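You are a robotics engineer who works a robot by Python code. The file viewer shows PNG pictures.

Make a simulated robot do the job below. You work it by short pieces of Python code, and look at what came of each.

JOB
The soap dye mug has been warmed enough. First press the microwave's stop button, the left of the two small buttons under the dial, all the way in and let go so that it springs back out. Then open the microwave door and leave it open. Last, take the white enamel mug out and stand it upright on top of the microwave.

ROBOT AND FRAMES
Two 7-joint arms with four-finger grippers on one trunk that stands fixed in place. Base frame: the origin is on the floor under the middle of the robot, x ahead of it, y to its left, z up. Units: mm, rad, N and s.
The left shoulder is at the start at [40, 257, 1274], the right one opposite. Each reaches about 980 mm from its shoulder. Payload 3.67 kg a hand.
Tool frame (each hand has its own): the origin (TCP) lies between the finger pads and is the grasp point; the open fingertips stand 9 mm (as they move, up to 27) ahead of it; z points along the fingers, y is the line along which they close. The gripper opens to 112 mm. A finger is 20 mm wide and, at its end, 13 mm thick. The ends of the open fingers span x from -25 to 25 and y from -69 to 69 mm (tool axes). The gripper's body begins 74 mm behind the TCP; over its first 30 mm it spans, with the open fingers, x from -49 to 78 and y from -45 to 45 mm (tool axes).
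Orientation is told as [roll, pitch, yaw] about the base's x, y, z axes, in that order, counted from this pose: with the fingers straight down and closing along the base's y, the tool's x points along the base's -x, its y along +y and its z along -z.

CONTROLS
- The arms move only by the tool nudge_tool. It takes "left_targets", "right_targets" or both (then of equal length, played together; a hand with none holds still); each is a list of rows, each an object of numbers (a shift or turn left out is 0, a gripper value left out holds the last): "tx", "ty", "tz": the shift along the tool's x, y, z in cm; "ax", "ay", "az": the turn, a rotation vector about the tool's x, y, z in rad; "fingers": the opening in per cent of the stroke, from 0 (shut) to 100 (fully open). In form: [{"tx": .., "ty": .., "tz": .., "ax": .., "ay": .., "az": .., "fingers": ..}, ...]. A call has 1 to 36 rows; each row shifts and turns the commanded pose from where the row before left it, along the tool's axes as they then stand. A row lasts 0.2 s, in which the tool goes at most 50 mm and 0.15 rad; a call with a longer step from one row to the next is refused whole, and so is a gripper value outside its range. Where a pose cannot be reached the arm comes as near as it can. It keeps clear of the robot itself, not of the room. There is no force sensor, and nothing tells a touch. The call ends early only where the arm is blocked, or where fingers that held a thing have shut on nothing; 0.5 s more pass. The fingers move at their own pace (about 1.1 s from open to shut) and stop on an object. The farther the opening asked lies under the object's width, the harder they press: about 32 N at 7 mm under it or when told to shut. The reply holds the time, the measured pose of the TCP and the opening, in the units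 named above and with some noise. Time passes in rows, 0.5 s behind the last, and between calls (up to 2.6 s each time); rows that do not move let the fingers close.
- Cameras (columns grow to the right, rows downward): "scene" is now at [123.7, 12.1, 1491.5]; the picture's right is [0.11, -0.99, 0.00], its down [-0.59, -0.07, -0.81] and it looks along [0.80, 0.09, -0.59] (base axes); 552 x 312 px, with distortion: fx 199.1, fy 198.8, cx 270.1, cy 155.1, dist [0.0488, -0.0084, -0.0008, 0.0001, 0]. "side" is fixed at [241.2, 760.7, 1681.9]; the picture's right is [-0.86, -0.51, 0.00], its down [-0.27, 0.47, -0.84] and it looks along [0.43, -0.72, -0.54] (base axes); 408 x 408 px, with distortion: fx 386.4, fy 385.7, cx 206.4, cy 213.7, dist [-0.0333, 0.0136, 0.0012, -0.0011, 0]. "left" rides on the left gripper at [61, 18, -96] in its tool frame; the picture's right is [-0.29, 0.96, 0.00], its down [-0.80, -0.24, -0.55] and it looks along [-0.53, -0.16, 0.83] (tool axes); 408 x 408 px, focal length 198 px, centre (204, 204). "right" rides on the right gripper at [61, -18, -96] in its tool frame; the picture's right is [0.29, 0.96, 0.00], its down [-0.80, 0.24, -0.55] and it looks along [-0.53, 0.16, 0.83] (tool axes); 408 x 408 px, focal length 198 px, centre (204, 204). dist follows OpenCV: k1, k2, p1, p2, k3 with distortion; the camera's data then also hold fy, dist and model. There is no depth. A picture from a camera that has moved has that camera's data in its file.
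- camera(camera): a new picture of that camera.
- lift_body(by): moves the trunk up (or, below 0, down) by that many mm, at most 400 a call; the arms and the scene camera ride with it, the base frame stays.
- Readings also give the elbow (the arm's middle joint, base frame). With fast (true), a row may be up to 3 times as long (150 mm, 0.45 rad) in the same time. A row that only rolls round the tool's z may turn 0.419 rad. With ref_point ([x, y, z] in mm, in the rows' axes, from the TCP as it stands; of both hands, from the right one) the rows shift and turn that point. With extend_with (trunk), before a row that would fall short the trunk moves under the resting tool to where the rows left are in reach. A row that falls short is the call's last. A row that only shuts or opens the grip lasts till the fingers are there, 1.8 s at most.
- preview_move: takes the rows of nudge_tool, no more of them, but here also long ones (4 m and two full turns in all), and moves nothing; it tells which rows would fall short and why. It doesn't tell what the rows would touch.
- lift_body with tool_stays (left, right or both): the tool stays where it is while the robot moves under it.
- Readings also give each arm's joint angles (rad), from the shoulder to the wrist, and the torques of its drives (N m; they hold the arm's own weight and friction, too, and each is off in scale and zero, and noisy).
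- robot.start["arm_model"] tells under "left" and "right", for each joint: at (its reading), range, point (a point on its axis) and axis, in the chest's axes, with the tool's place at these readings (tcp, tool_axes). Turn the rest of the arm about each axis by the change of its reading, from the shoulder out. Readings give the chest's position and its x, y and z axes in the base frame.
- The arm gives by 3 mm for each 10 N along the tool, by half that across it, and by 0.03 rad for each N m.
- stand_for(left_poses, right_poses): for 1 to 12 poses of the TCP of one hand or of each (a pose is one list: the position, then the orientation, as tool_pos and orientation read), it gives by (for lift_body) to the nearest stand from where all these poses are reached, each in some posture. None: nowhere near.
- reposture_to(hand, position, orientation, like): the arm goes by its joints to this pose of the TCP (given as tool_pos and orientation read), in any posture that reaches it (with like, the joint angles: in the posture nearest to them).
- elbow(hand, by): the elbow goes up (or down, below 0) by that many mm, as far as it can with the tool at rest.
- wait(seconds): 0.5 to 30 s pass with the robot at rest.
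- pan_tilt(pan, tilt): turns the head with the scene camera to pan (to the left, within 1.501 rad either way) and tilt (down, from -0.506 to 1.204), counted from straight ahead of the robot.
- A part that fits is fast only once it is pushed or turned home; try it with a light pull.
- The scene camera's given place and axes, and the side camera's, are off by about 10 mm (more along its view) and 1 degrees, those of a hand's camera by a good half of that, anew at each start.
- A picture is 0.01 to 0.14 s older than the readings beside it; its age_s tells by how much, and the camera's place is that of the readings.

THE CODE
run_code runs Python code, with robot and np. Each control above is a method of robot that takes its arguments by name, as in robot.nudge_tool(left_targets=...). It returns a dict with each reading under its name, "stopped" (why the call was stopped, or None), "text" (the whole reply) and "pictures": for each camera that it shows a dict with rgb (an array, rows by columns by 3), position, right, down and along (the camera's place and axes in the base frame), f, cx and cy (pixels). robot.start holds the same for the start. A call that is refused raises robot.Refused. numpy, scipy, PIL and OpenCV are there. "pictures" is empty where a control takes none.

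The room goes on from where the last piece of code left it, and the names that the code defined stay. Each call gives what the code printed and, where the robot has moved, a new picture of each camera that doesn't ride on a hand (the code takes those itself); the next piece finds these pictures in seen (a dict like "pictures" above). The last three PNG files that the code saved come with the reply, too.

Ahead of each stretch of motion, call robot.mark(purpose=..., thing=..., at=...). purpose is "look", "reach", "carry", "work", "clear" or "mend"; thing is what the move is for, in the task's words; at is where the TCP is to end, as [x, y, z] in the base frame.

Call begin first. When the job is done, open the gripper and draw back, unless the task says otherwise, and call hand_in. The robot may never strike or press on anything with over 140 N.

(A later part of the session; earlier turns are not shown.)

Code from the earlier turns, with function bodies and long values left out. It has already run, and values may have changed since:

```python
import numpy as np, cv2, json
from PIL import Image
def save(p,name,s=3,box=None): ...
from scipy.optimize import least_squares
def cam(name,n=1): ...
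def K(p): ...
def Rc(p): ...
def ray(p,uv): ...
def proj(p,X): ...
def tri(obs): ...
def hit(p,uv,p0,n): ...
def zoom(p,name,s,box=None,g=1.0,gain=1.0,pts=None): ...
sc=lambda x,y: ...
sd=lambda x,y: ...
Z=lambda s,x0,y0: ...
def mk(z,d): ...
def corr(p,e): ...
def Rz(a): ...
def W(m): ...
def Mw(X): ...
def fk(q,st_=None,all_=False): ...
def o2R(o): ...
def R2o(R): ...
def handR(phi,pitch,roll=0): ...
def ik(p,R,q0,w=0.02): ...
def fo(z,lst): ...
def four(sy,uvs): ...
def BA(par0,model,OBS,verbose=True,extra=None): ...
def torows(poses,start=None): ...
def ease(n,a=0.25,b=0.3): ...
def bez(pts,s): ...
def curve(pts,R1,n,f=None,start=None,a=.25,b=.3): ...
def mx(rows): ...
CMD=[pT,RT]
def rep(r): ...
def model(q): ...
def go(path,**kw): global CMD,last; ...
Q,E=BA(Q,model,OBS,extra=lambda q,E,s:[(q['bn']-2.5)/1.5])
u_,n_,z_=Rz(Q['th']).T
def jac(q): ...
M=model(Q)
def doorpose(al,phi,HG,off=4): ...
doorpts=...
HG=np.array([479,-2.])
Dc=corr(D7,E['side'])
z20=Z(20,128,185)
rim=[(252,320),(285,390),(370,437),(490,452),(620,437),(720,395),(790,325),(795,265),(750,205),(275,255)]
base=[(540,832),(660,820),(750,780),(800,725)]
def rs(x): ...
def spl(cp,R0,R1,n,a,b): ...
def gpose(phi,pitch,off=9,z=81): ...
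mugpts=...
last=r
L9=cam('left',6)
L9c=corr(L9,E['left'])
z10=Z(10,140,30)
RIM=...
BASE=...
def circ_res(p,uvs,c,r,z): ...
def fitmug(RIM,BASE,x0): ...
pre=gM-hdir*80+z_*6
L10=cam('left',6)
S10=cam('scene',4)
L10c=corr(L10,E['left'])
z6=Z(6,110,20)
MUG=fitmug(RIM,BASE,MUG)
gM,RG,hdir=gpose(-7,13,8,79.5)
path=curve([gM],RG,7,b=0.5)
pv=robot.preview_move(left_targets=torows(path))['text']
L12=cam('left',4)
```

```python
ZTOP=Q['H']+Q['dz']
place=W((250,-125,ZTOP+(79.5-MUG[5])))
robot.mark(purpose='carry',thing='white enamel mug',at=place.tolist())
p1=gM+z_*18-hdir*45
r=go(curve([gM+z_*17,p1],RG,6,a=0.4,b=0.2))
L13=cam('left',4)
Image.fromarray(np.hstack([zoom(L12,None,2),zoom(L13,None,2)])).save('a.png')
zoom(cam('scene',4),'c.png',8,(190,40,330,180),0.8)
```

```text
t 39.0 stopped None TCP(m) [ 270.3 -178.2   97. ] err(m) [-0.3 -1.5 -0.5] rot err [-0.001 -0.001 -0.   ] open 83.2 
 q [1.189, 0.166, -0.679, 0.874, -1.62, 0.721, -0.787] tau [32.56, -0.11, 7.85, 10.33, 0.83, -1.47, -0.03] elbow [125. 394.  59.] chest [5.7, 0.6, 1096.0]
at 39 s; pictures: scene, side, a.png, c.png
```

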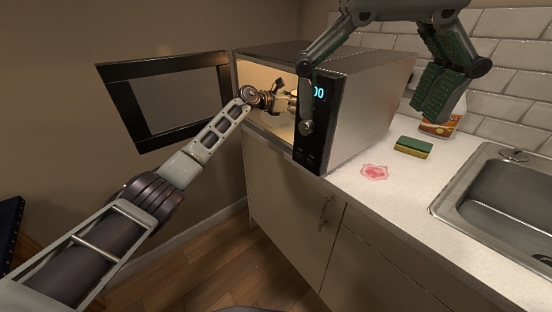

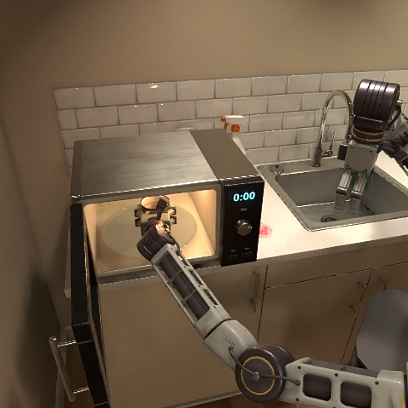

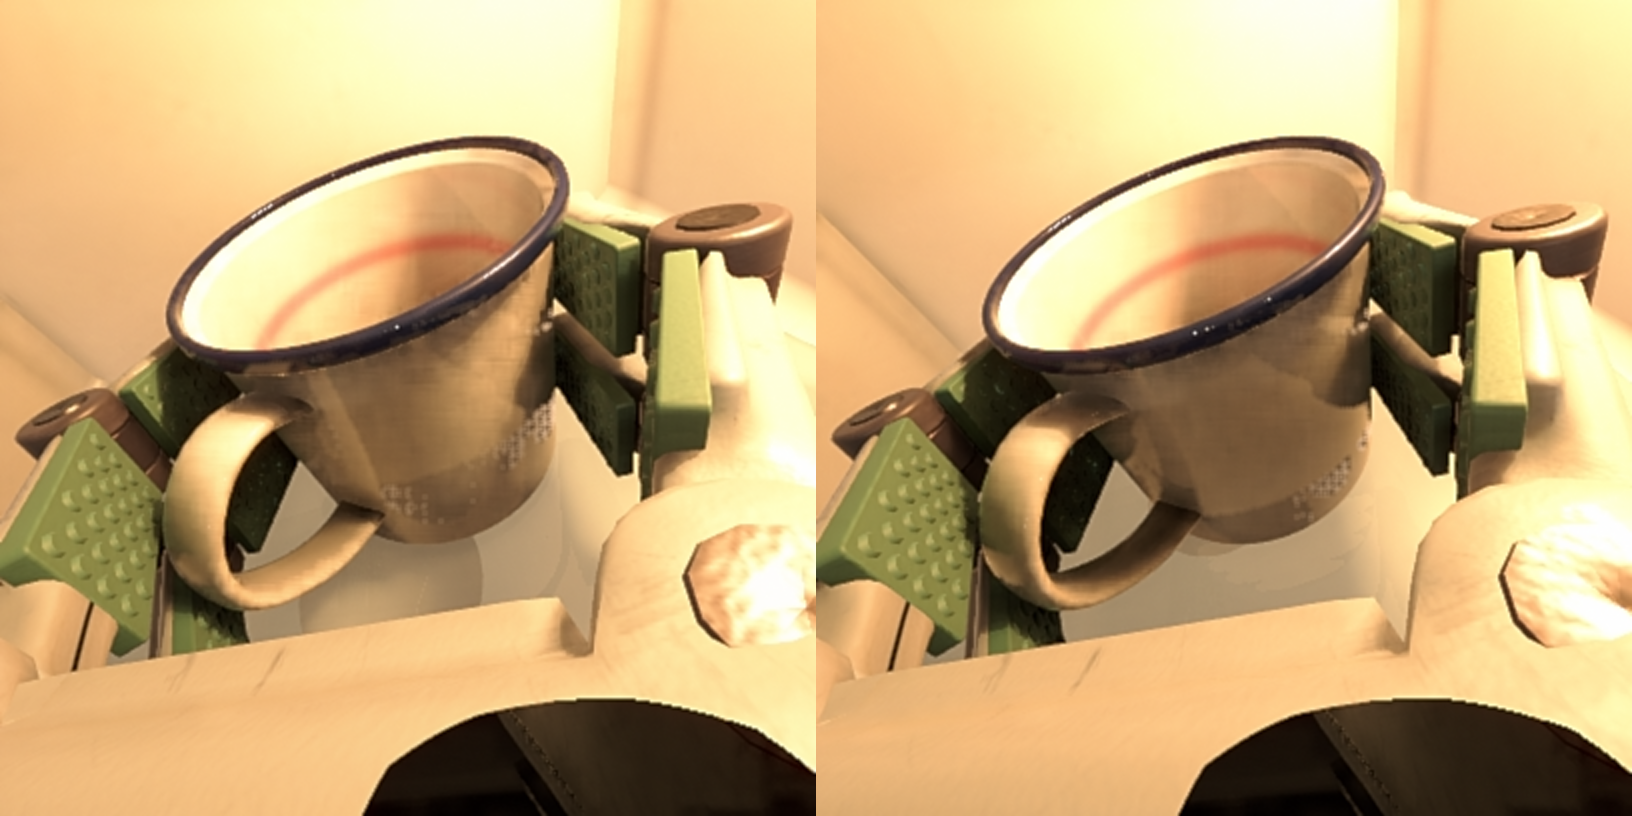

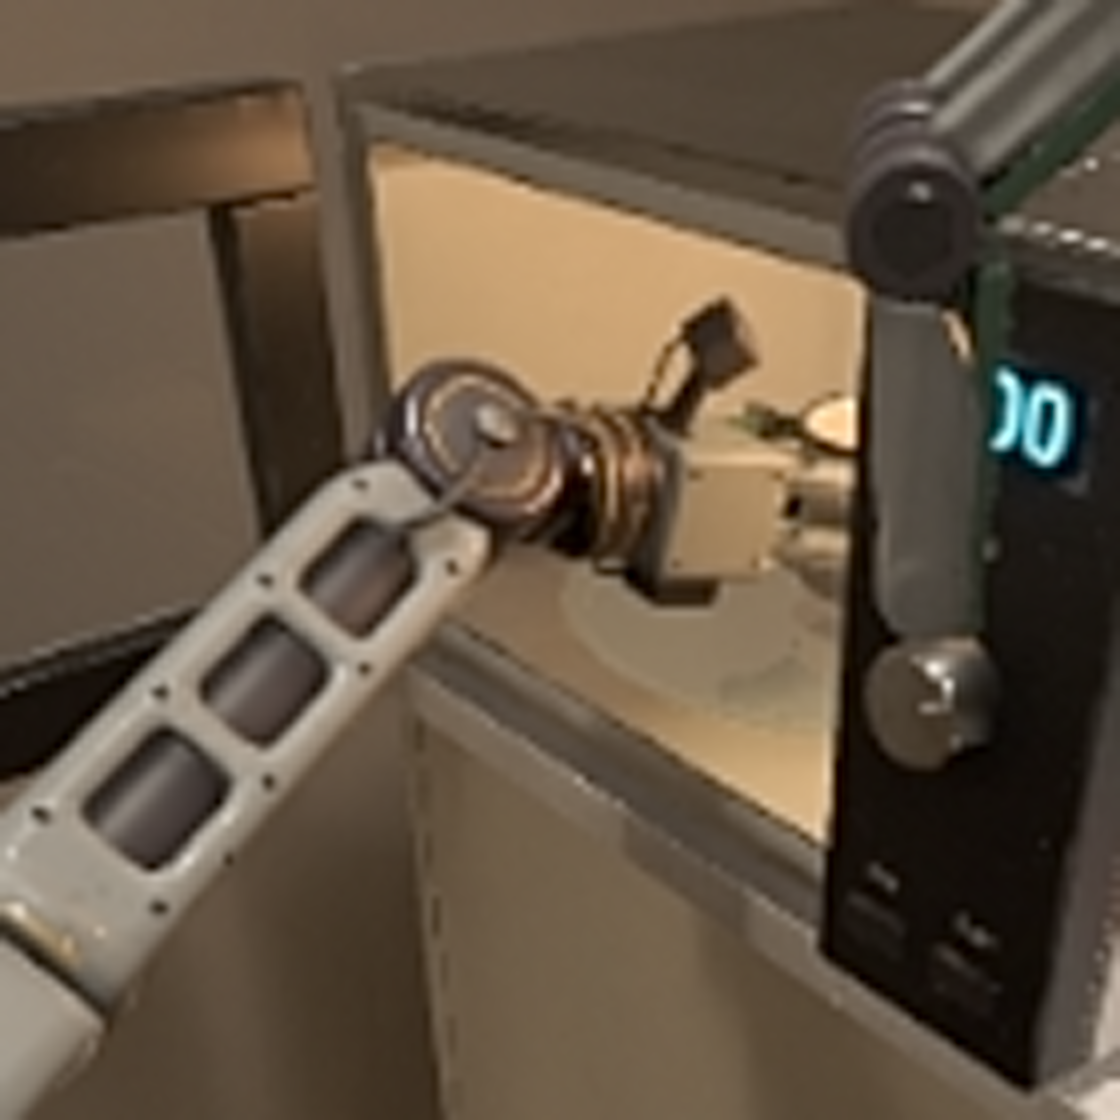

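```python
from scipy.interpolate import CubicSpline
wp=np.array([Mw(CMD[0]),(274,-100,99),(276,-30,105),(276,48,140),(273,82,222),(268,66,308),(263,0,352),(258,-80,348),(255,-120,ZTOP+41+12)])
tt=np.r_[0,np.cumsum(np.linalg.norm(np.diff(wp,axis=0),axis=1))];cs=CubicSpline(tt,wp,bc_type='natural')
path=[(W(cs(e*tt[-1])),handR(-7+10*e,13),None) for e in ease(28,0.12,0.25)]
def clr(m):
    out=[]
    for n0,z0,z1 in ((-60,-42,38),(55,-32,100)):
        out.append(np.hypot(max(0,m[1]+n0+27),max(0,247-(m[2]+z1),m[2]+z0-ZTOP)))
    return min(out)
print([round(clr(Mw(p))) for p,_,_ in path],mx(torows(path)))
pv=robot.preview_move(left_targets=torows(path))['text'];print(pv)
if pv.startswith('every row'):
    robot.mark(purpose='carry',thing='white enamel mug',at=W((255,-120,ZTOP+41)).tolist())
    r=go(path);hov=r
    L14=cam('left',4);S14=cam('scene',6);D14=cam('side',6)
    top=[W((u,n,ZTOP)) for u in (0,Q['g'],Q['W']) for n in (-Q['t'],-200,-Q['D'])]+[W((u,-Q['D'],ZTOP)) for u in (200,300,400)]
    zoom(corr(L14,E['left']),'a.png',3,None,0.8,pts=top)
    zoom(corr(S14,E['scene']),'b.png',8,(215,0,425,110),0.7,pts=top)
    zoom(corr(D14,E['side']),'c.png',6,(55,100,285,240),0.8,pts=top)
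```

```text
[49, 49, 49, 48, 48, 51, 65, 84, 89, 75, 61, 50, 47, 50, 49, 43, 31, 19, 29, 38, 41, 39, 33, 26, 20, 15, 12, 11] (np.float64(28.437180323168363), np.float64(0.007641785622492859))
every row is in reach
t 45.2 stopped None TCP(m) [ 257.9 -120.4  328. ] err(m) [ 2.9 -0.4  1.4] rot err [-0.004  0.002 -0.001] open 83.2 
 q [1.461, 0.298, -0.74, 1.15, -1.948, 0.88, -0.108] tau [31.76, 0.66, 10.11, 6.59, 0.11, -1.87, -0.02] elbow [165. 419. 149.] chest [6.1, -0.2, 1094.6]
at 45 s; pictures: scene, side, a.png, b.png, c.png
```

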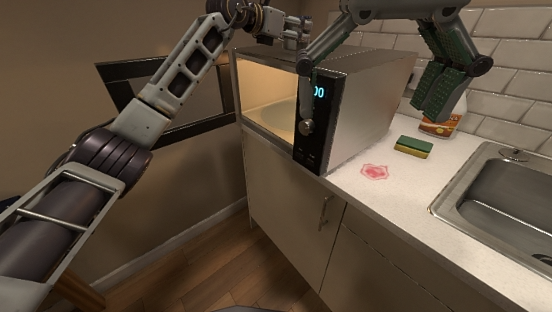

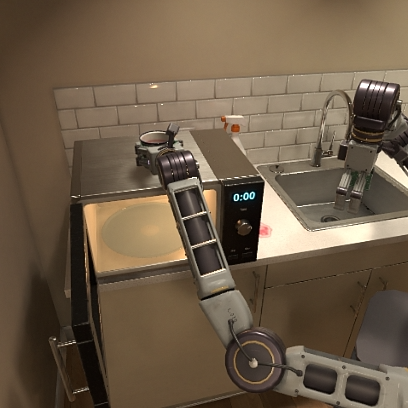

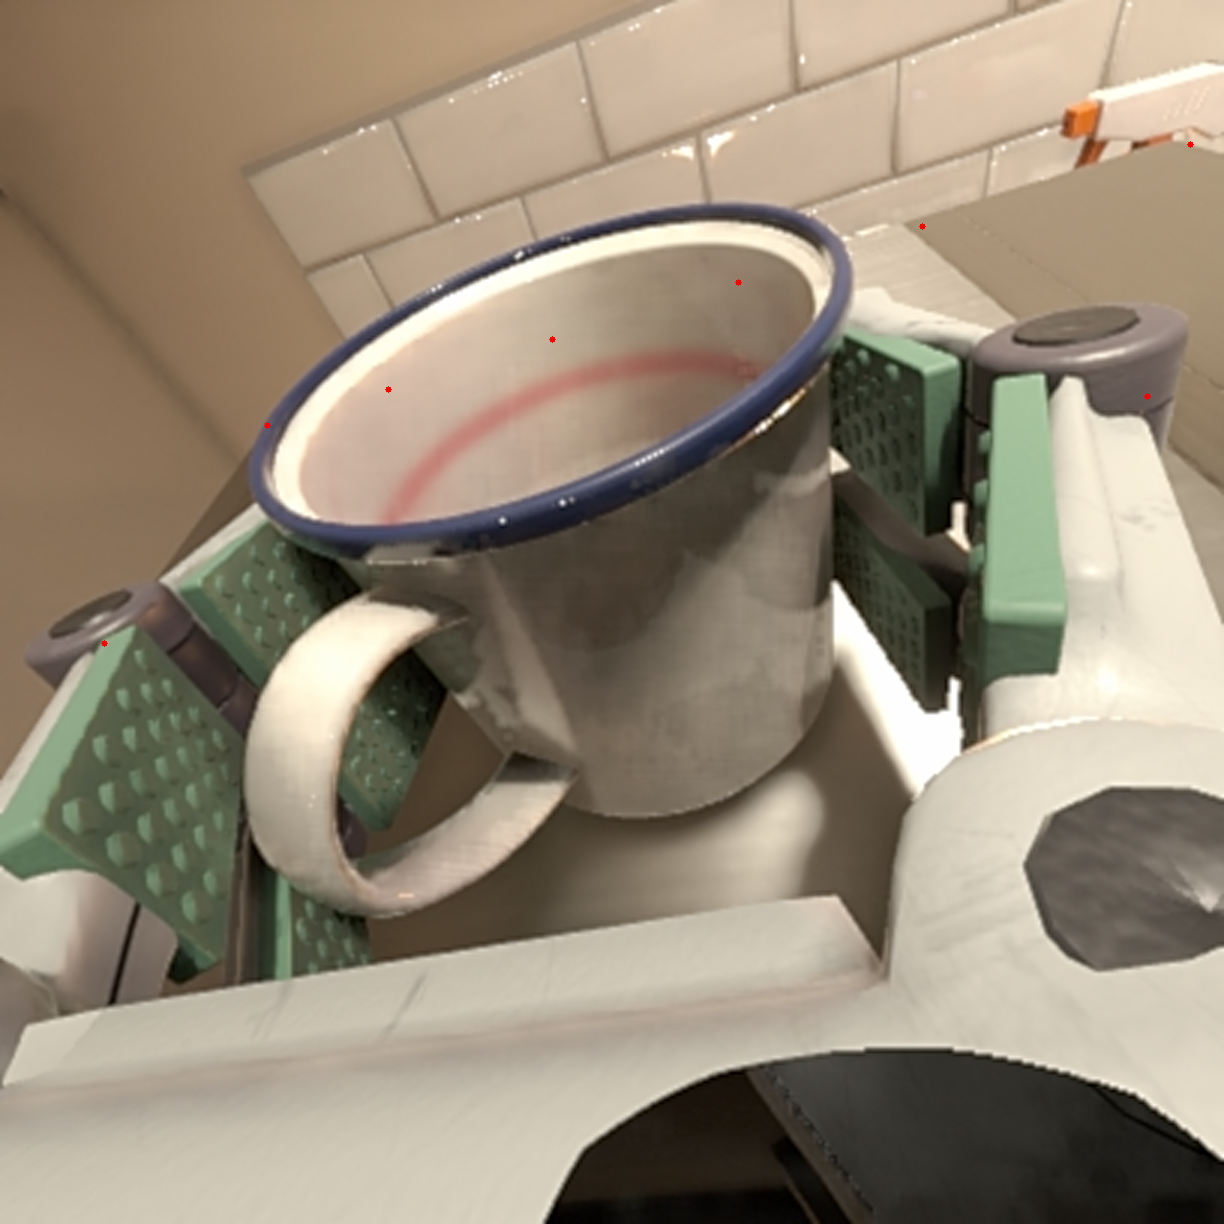

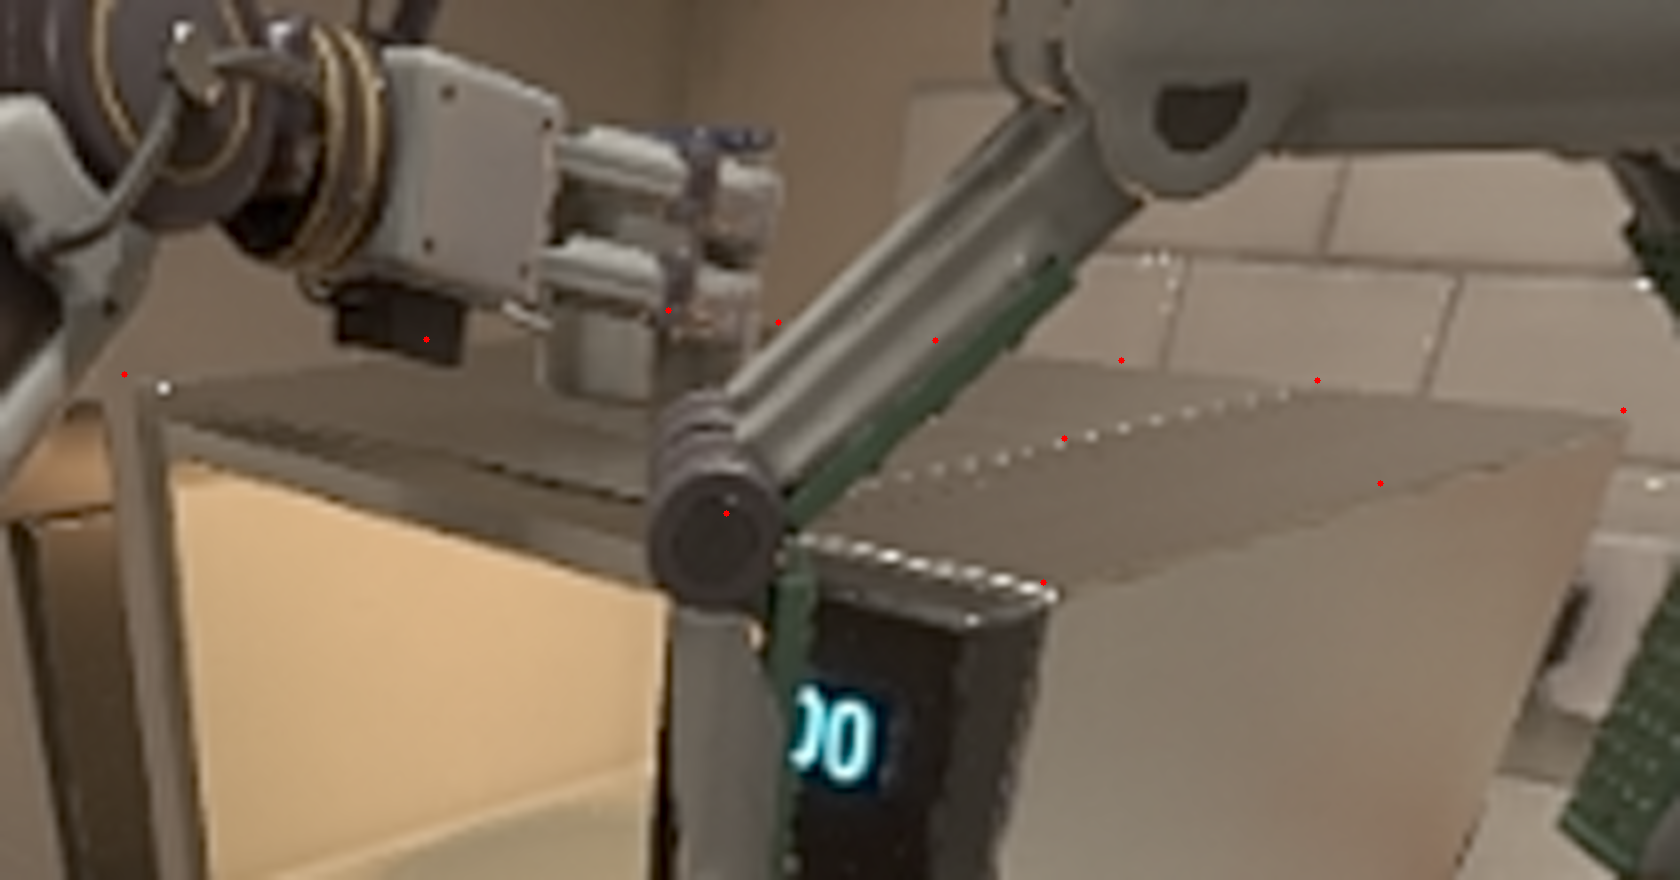

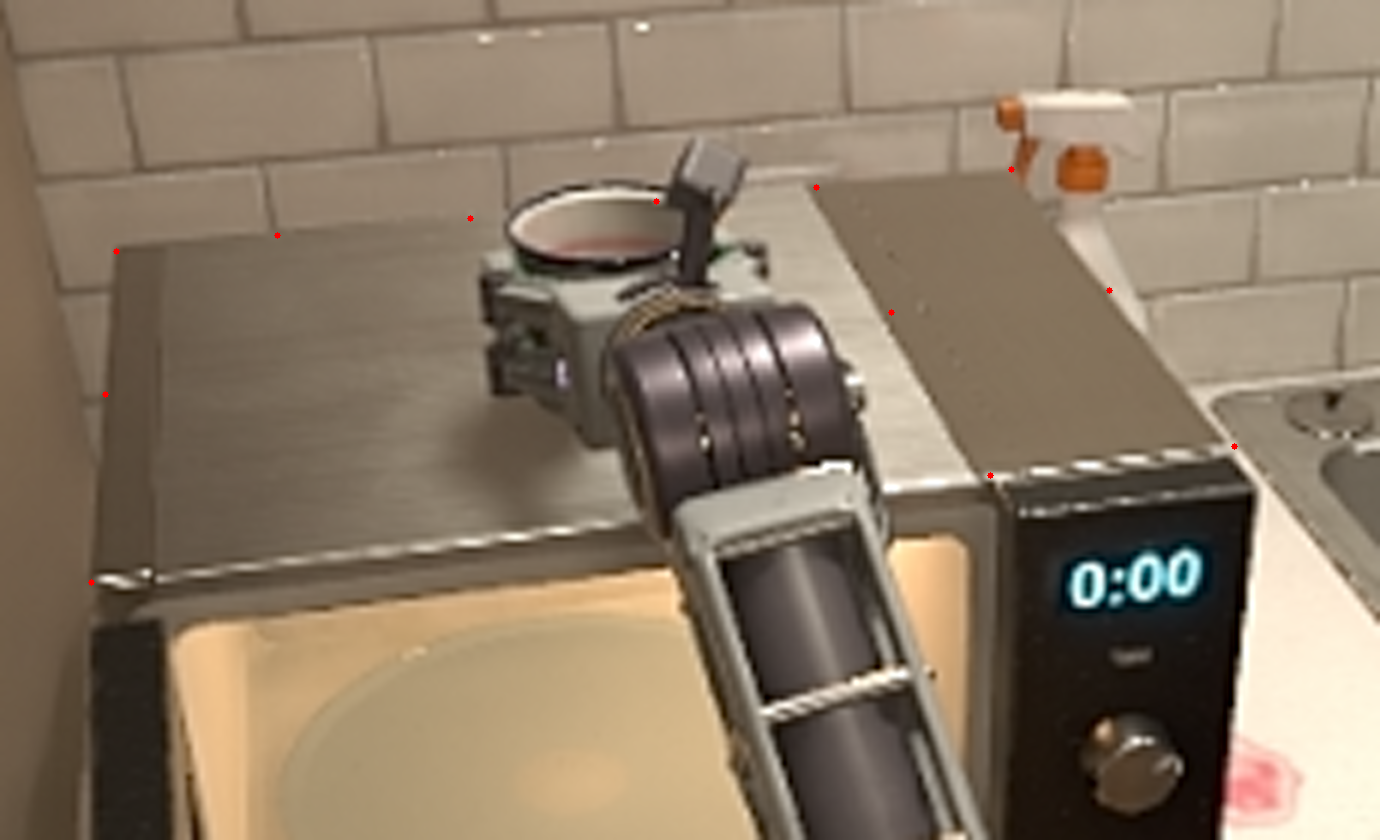

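```python
RPl=CMD[1].copy()
pl=W((255,-121,311.5))
r=go(curve([pl],RPl,5,a=0.1,b=0.8))
dt=np.array(r['left_joint torques'])-hov['left_joint torques']
print('force (mw frame)',np.linalg.lstsq(jac(r['left_joint angles'])[:3].T,dt,rcond=None)[0]@Rz(Q['th']))
L15=cam('left',4);S15=cam('scene',6)
Image.fromarray(np.hstack([zoom(L14,None,3,(70,50,330,330),.8),zoom(L15,None,3,(70,50,330,330),.8)])).save('a.png')
zoom(S15,'b.png',12,(230,0,340,80),0.7)
```

```text
t 46.2 stopped None TCP(m) [ 258.  -118.7  316.5] err(m) [3.  2.3 5. ] rot err [-0.005  0.007  0.001] open 83.2 
 q [1.436, 0.309, -0.744, 1.169, -1.953, 0.86, -0.108] tau [24.62, -0.08, 5.58, 4.13, 0.25, 0.23, 0.02] elbow [166. 423. 139.] chest [4.6, 0.4, 1093.8]
force (mw frame) [-0.387 -1.87  -9.028]
at 46 s; pictures: scene, side, a.png, b.png
```

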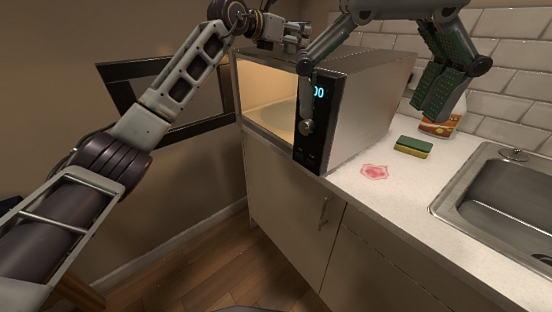

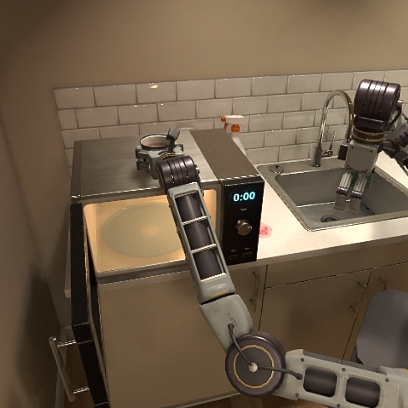

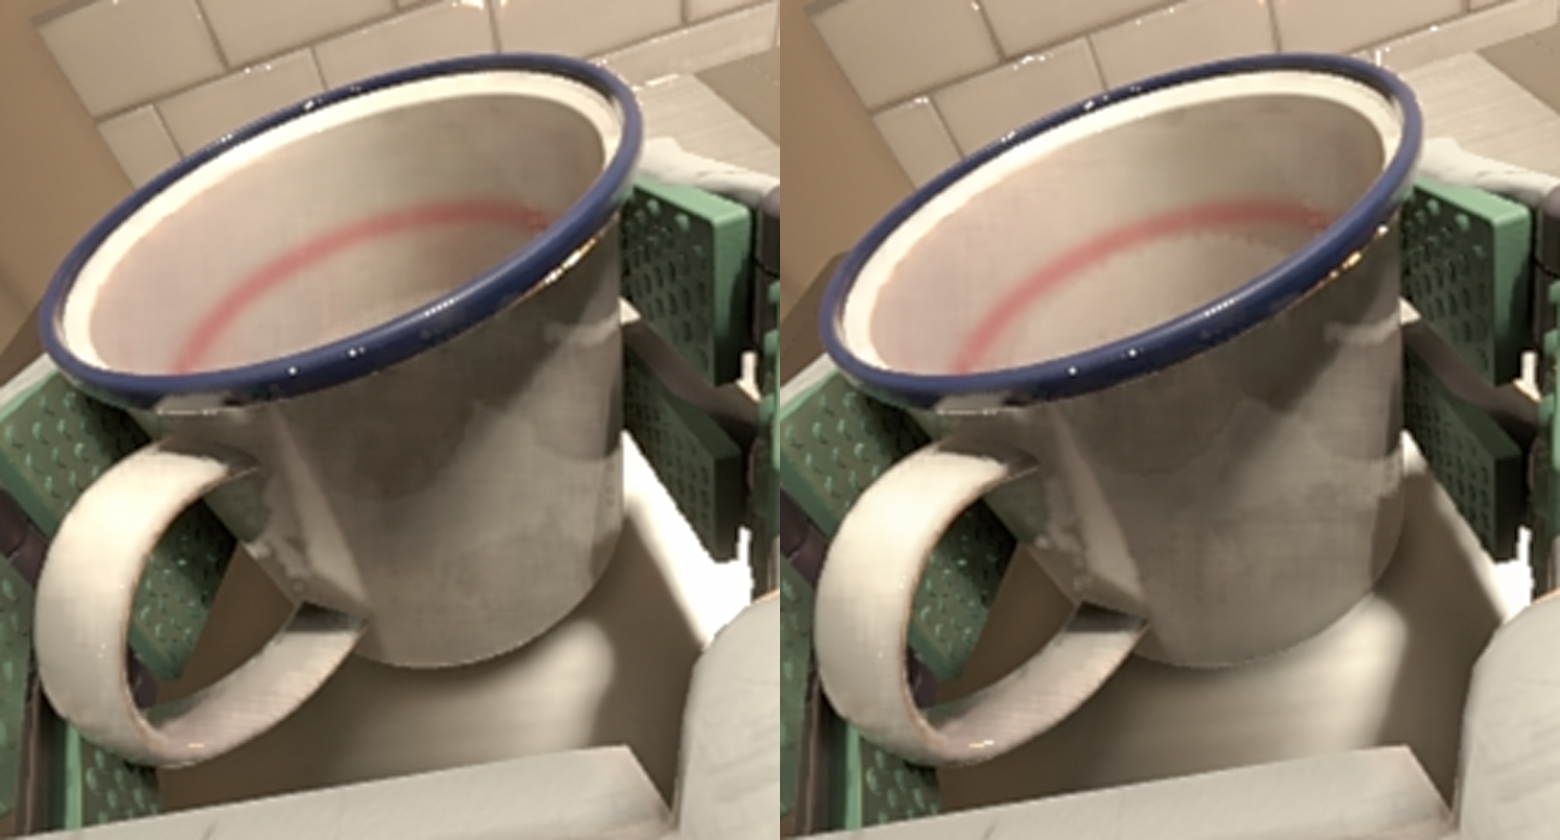

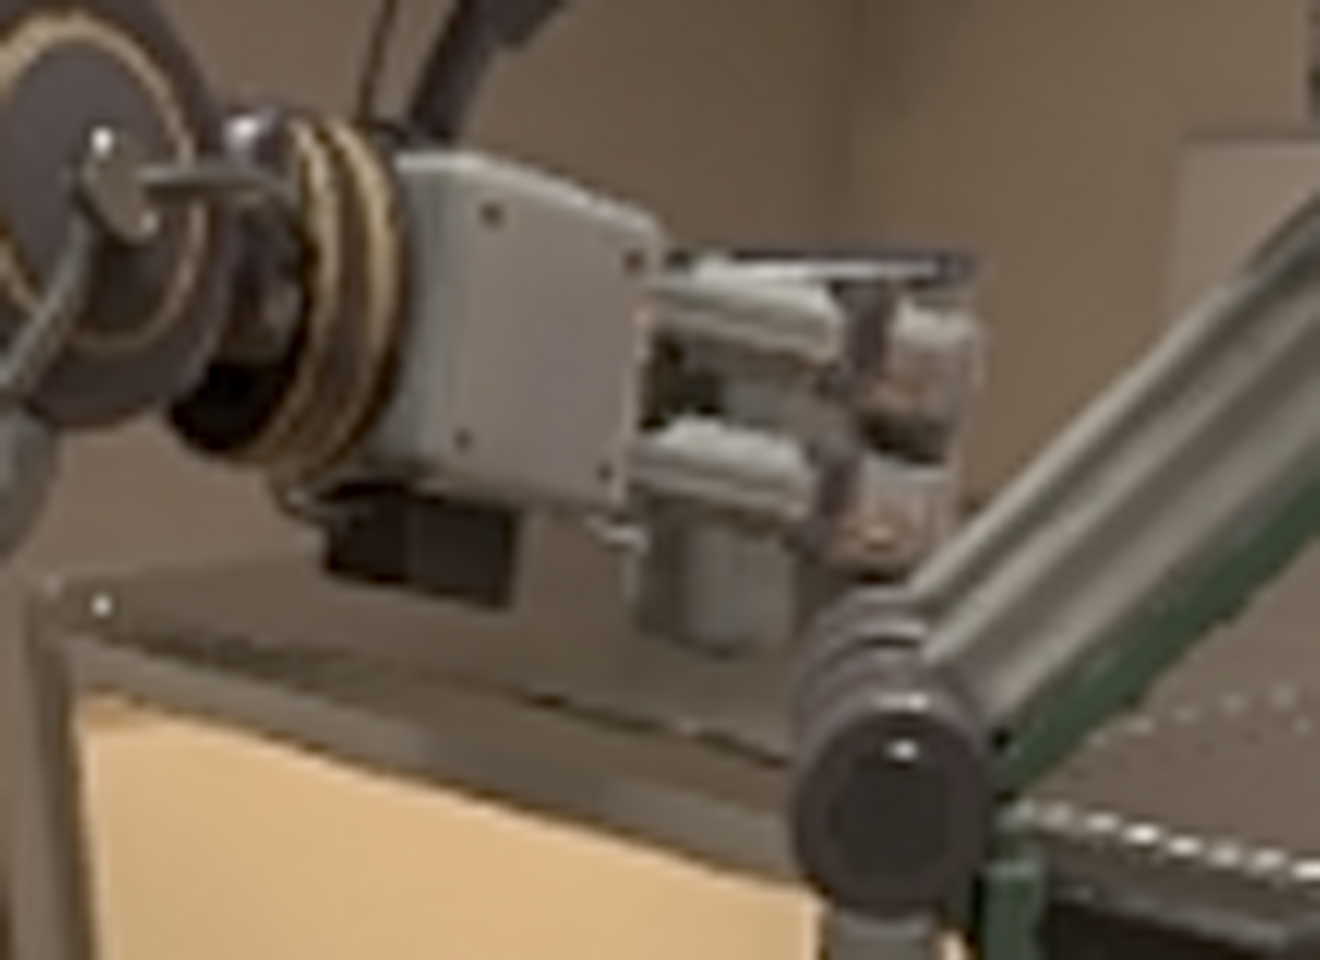

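```python
h=RPl[:,2].copy();h[2]=0;h/=np.linalg.norm(h)
end=pl-h*190+z_*45
robot.mark(purpose='clear',thing='white enamel mug',at=end.tolist())
path=[(pl,RPl,100)]+curve([pl-h*95+z_*18,end],RPl,9,a=0.4)
r=go(path)
L16=cam('left',4);S16=cam('scene',6);D16=cam('side',8)
zoom(L16,'a.png',3,None,0.8)
zoom(corr(S16,E['scene']),'b.png',4,(80,0,470,200),0.7)
zoom(corr(D16,E['side']),'c.png',5,(30,100,300,380),0.65,pts=list(doorpts(88,HG))+[W(M[k]) for k in('FTR','FBR','BTL','BTR')])
```

```text
t 49.7 stopped None TCP(m) [245.6  68.7 356.4] err(m) [ 0.5 -0.  -0.1] rot err [-0.004  0.002 -0.006] open 112.1 
 q [1.293, 0.705, -0.559, 1.712, -1.834, 1.065, 0.075] tau [23.73, 2.12, 10.27, 2.92, -0.17, -1.72, -0.04] elbow [214. 559. 116.] chest [5.1, 0.9, 1095.3]
at 50 s; pictures: scene, side, a.png, b.png, c.png
```

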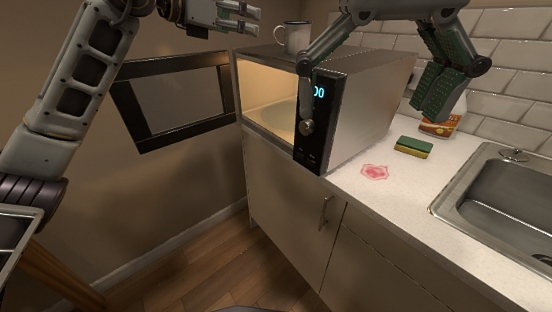

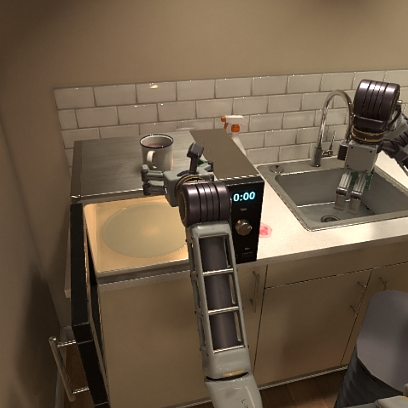

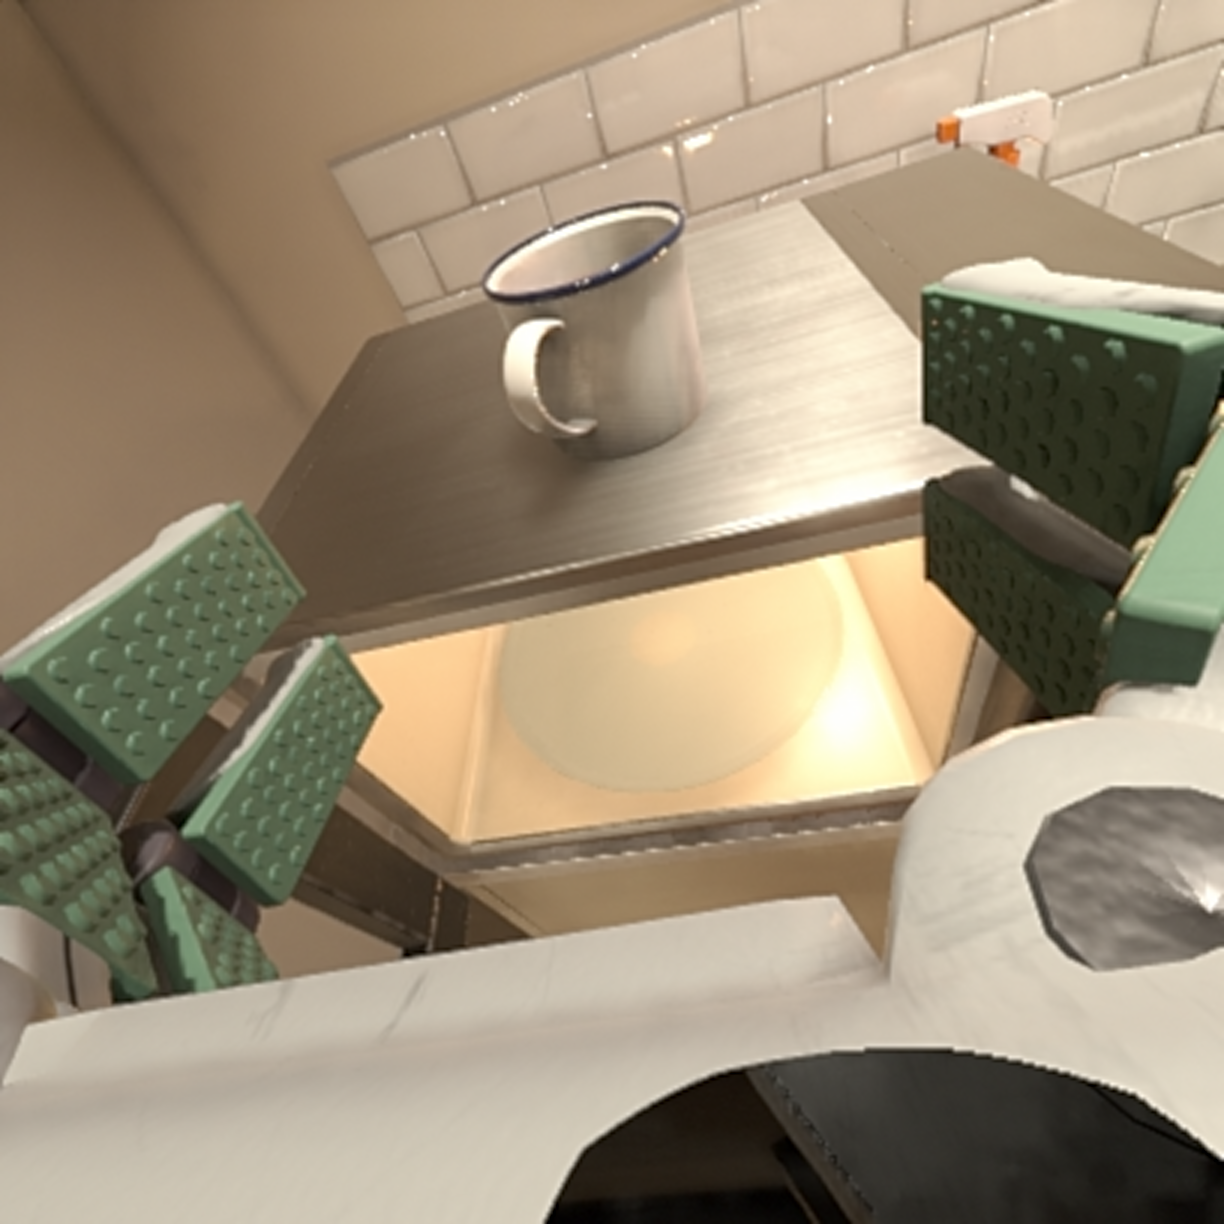

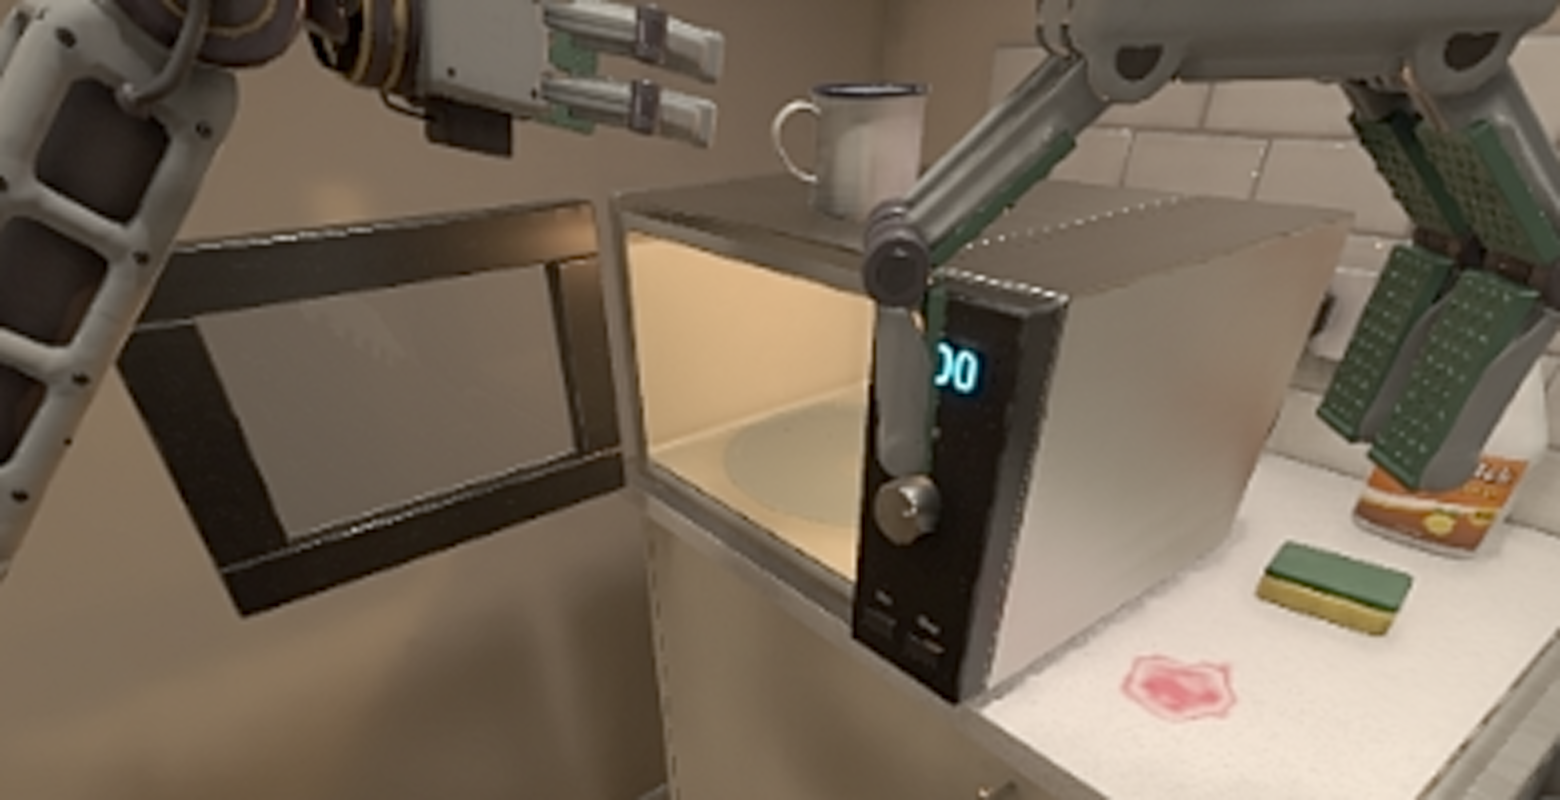

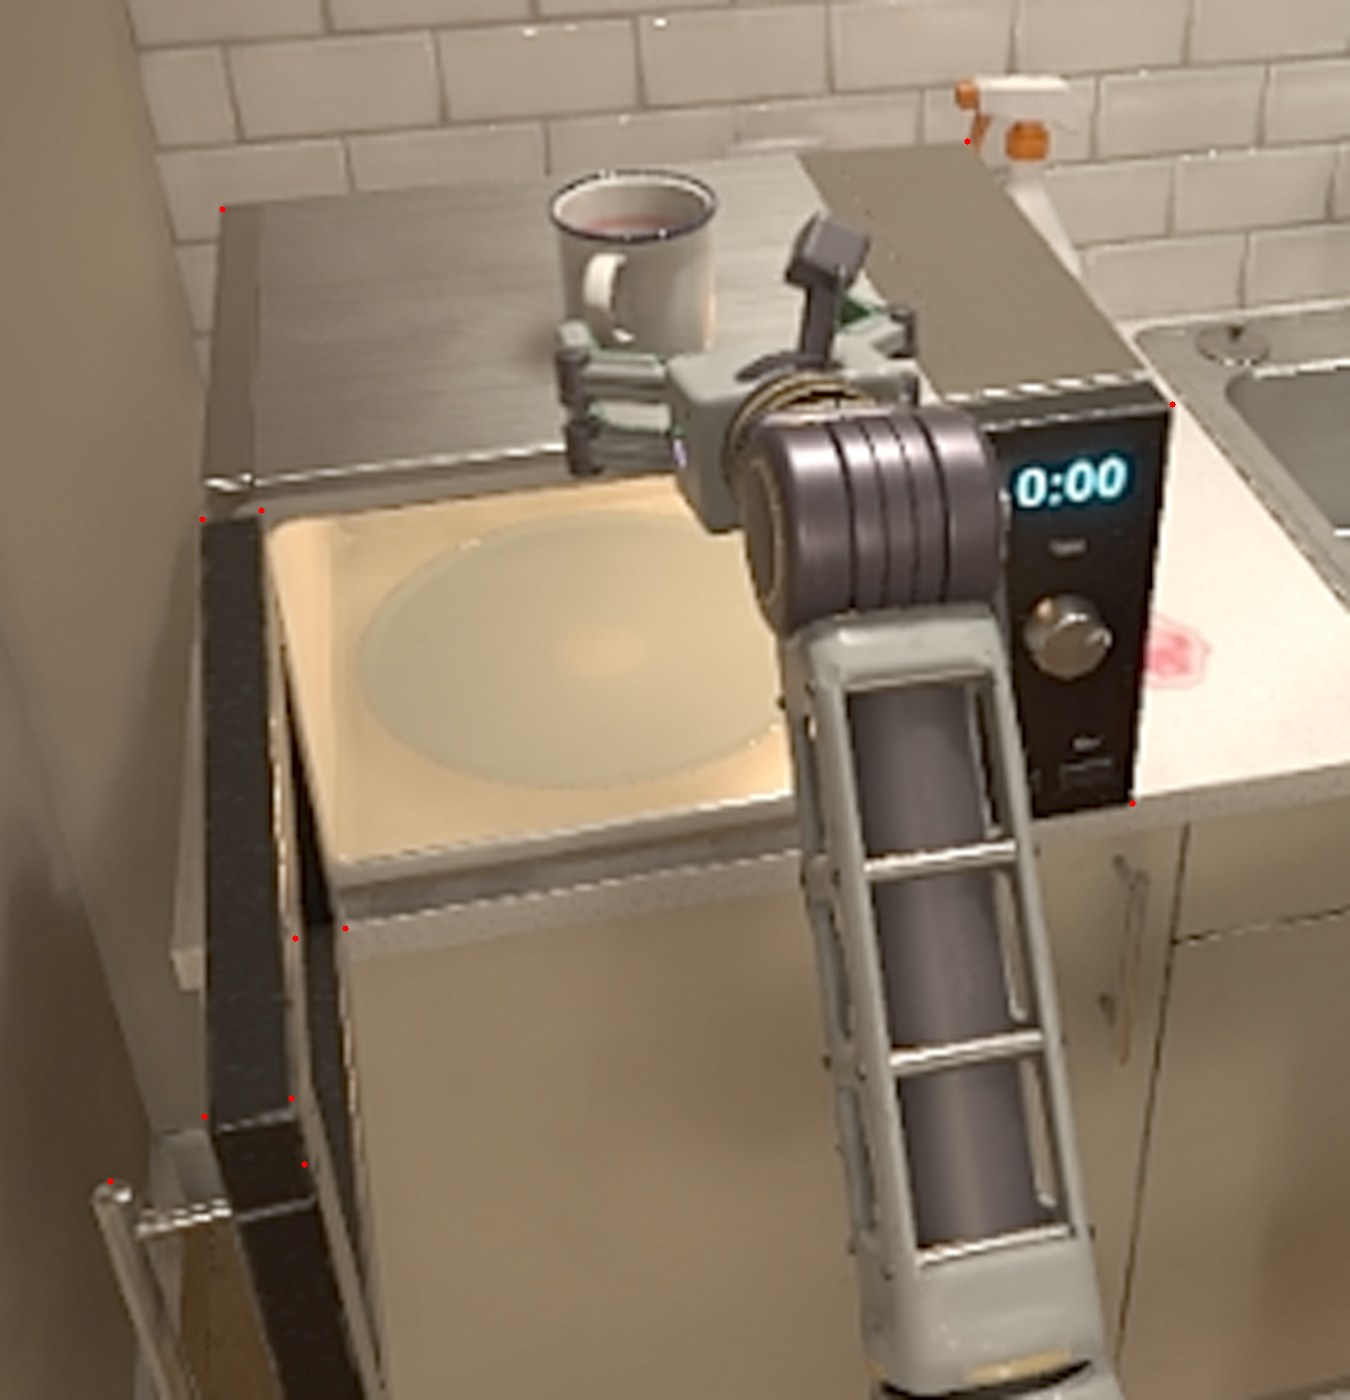

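Request:
hand_in()

```text
Handed in.
```

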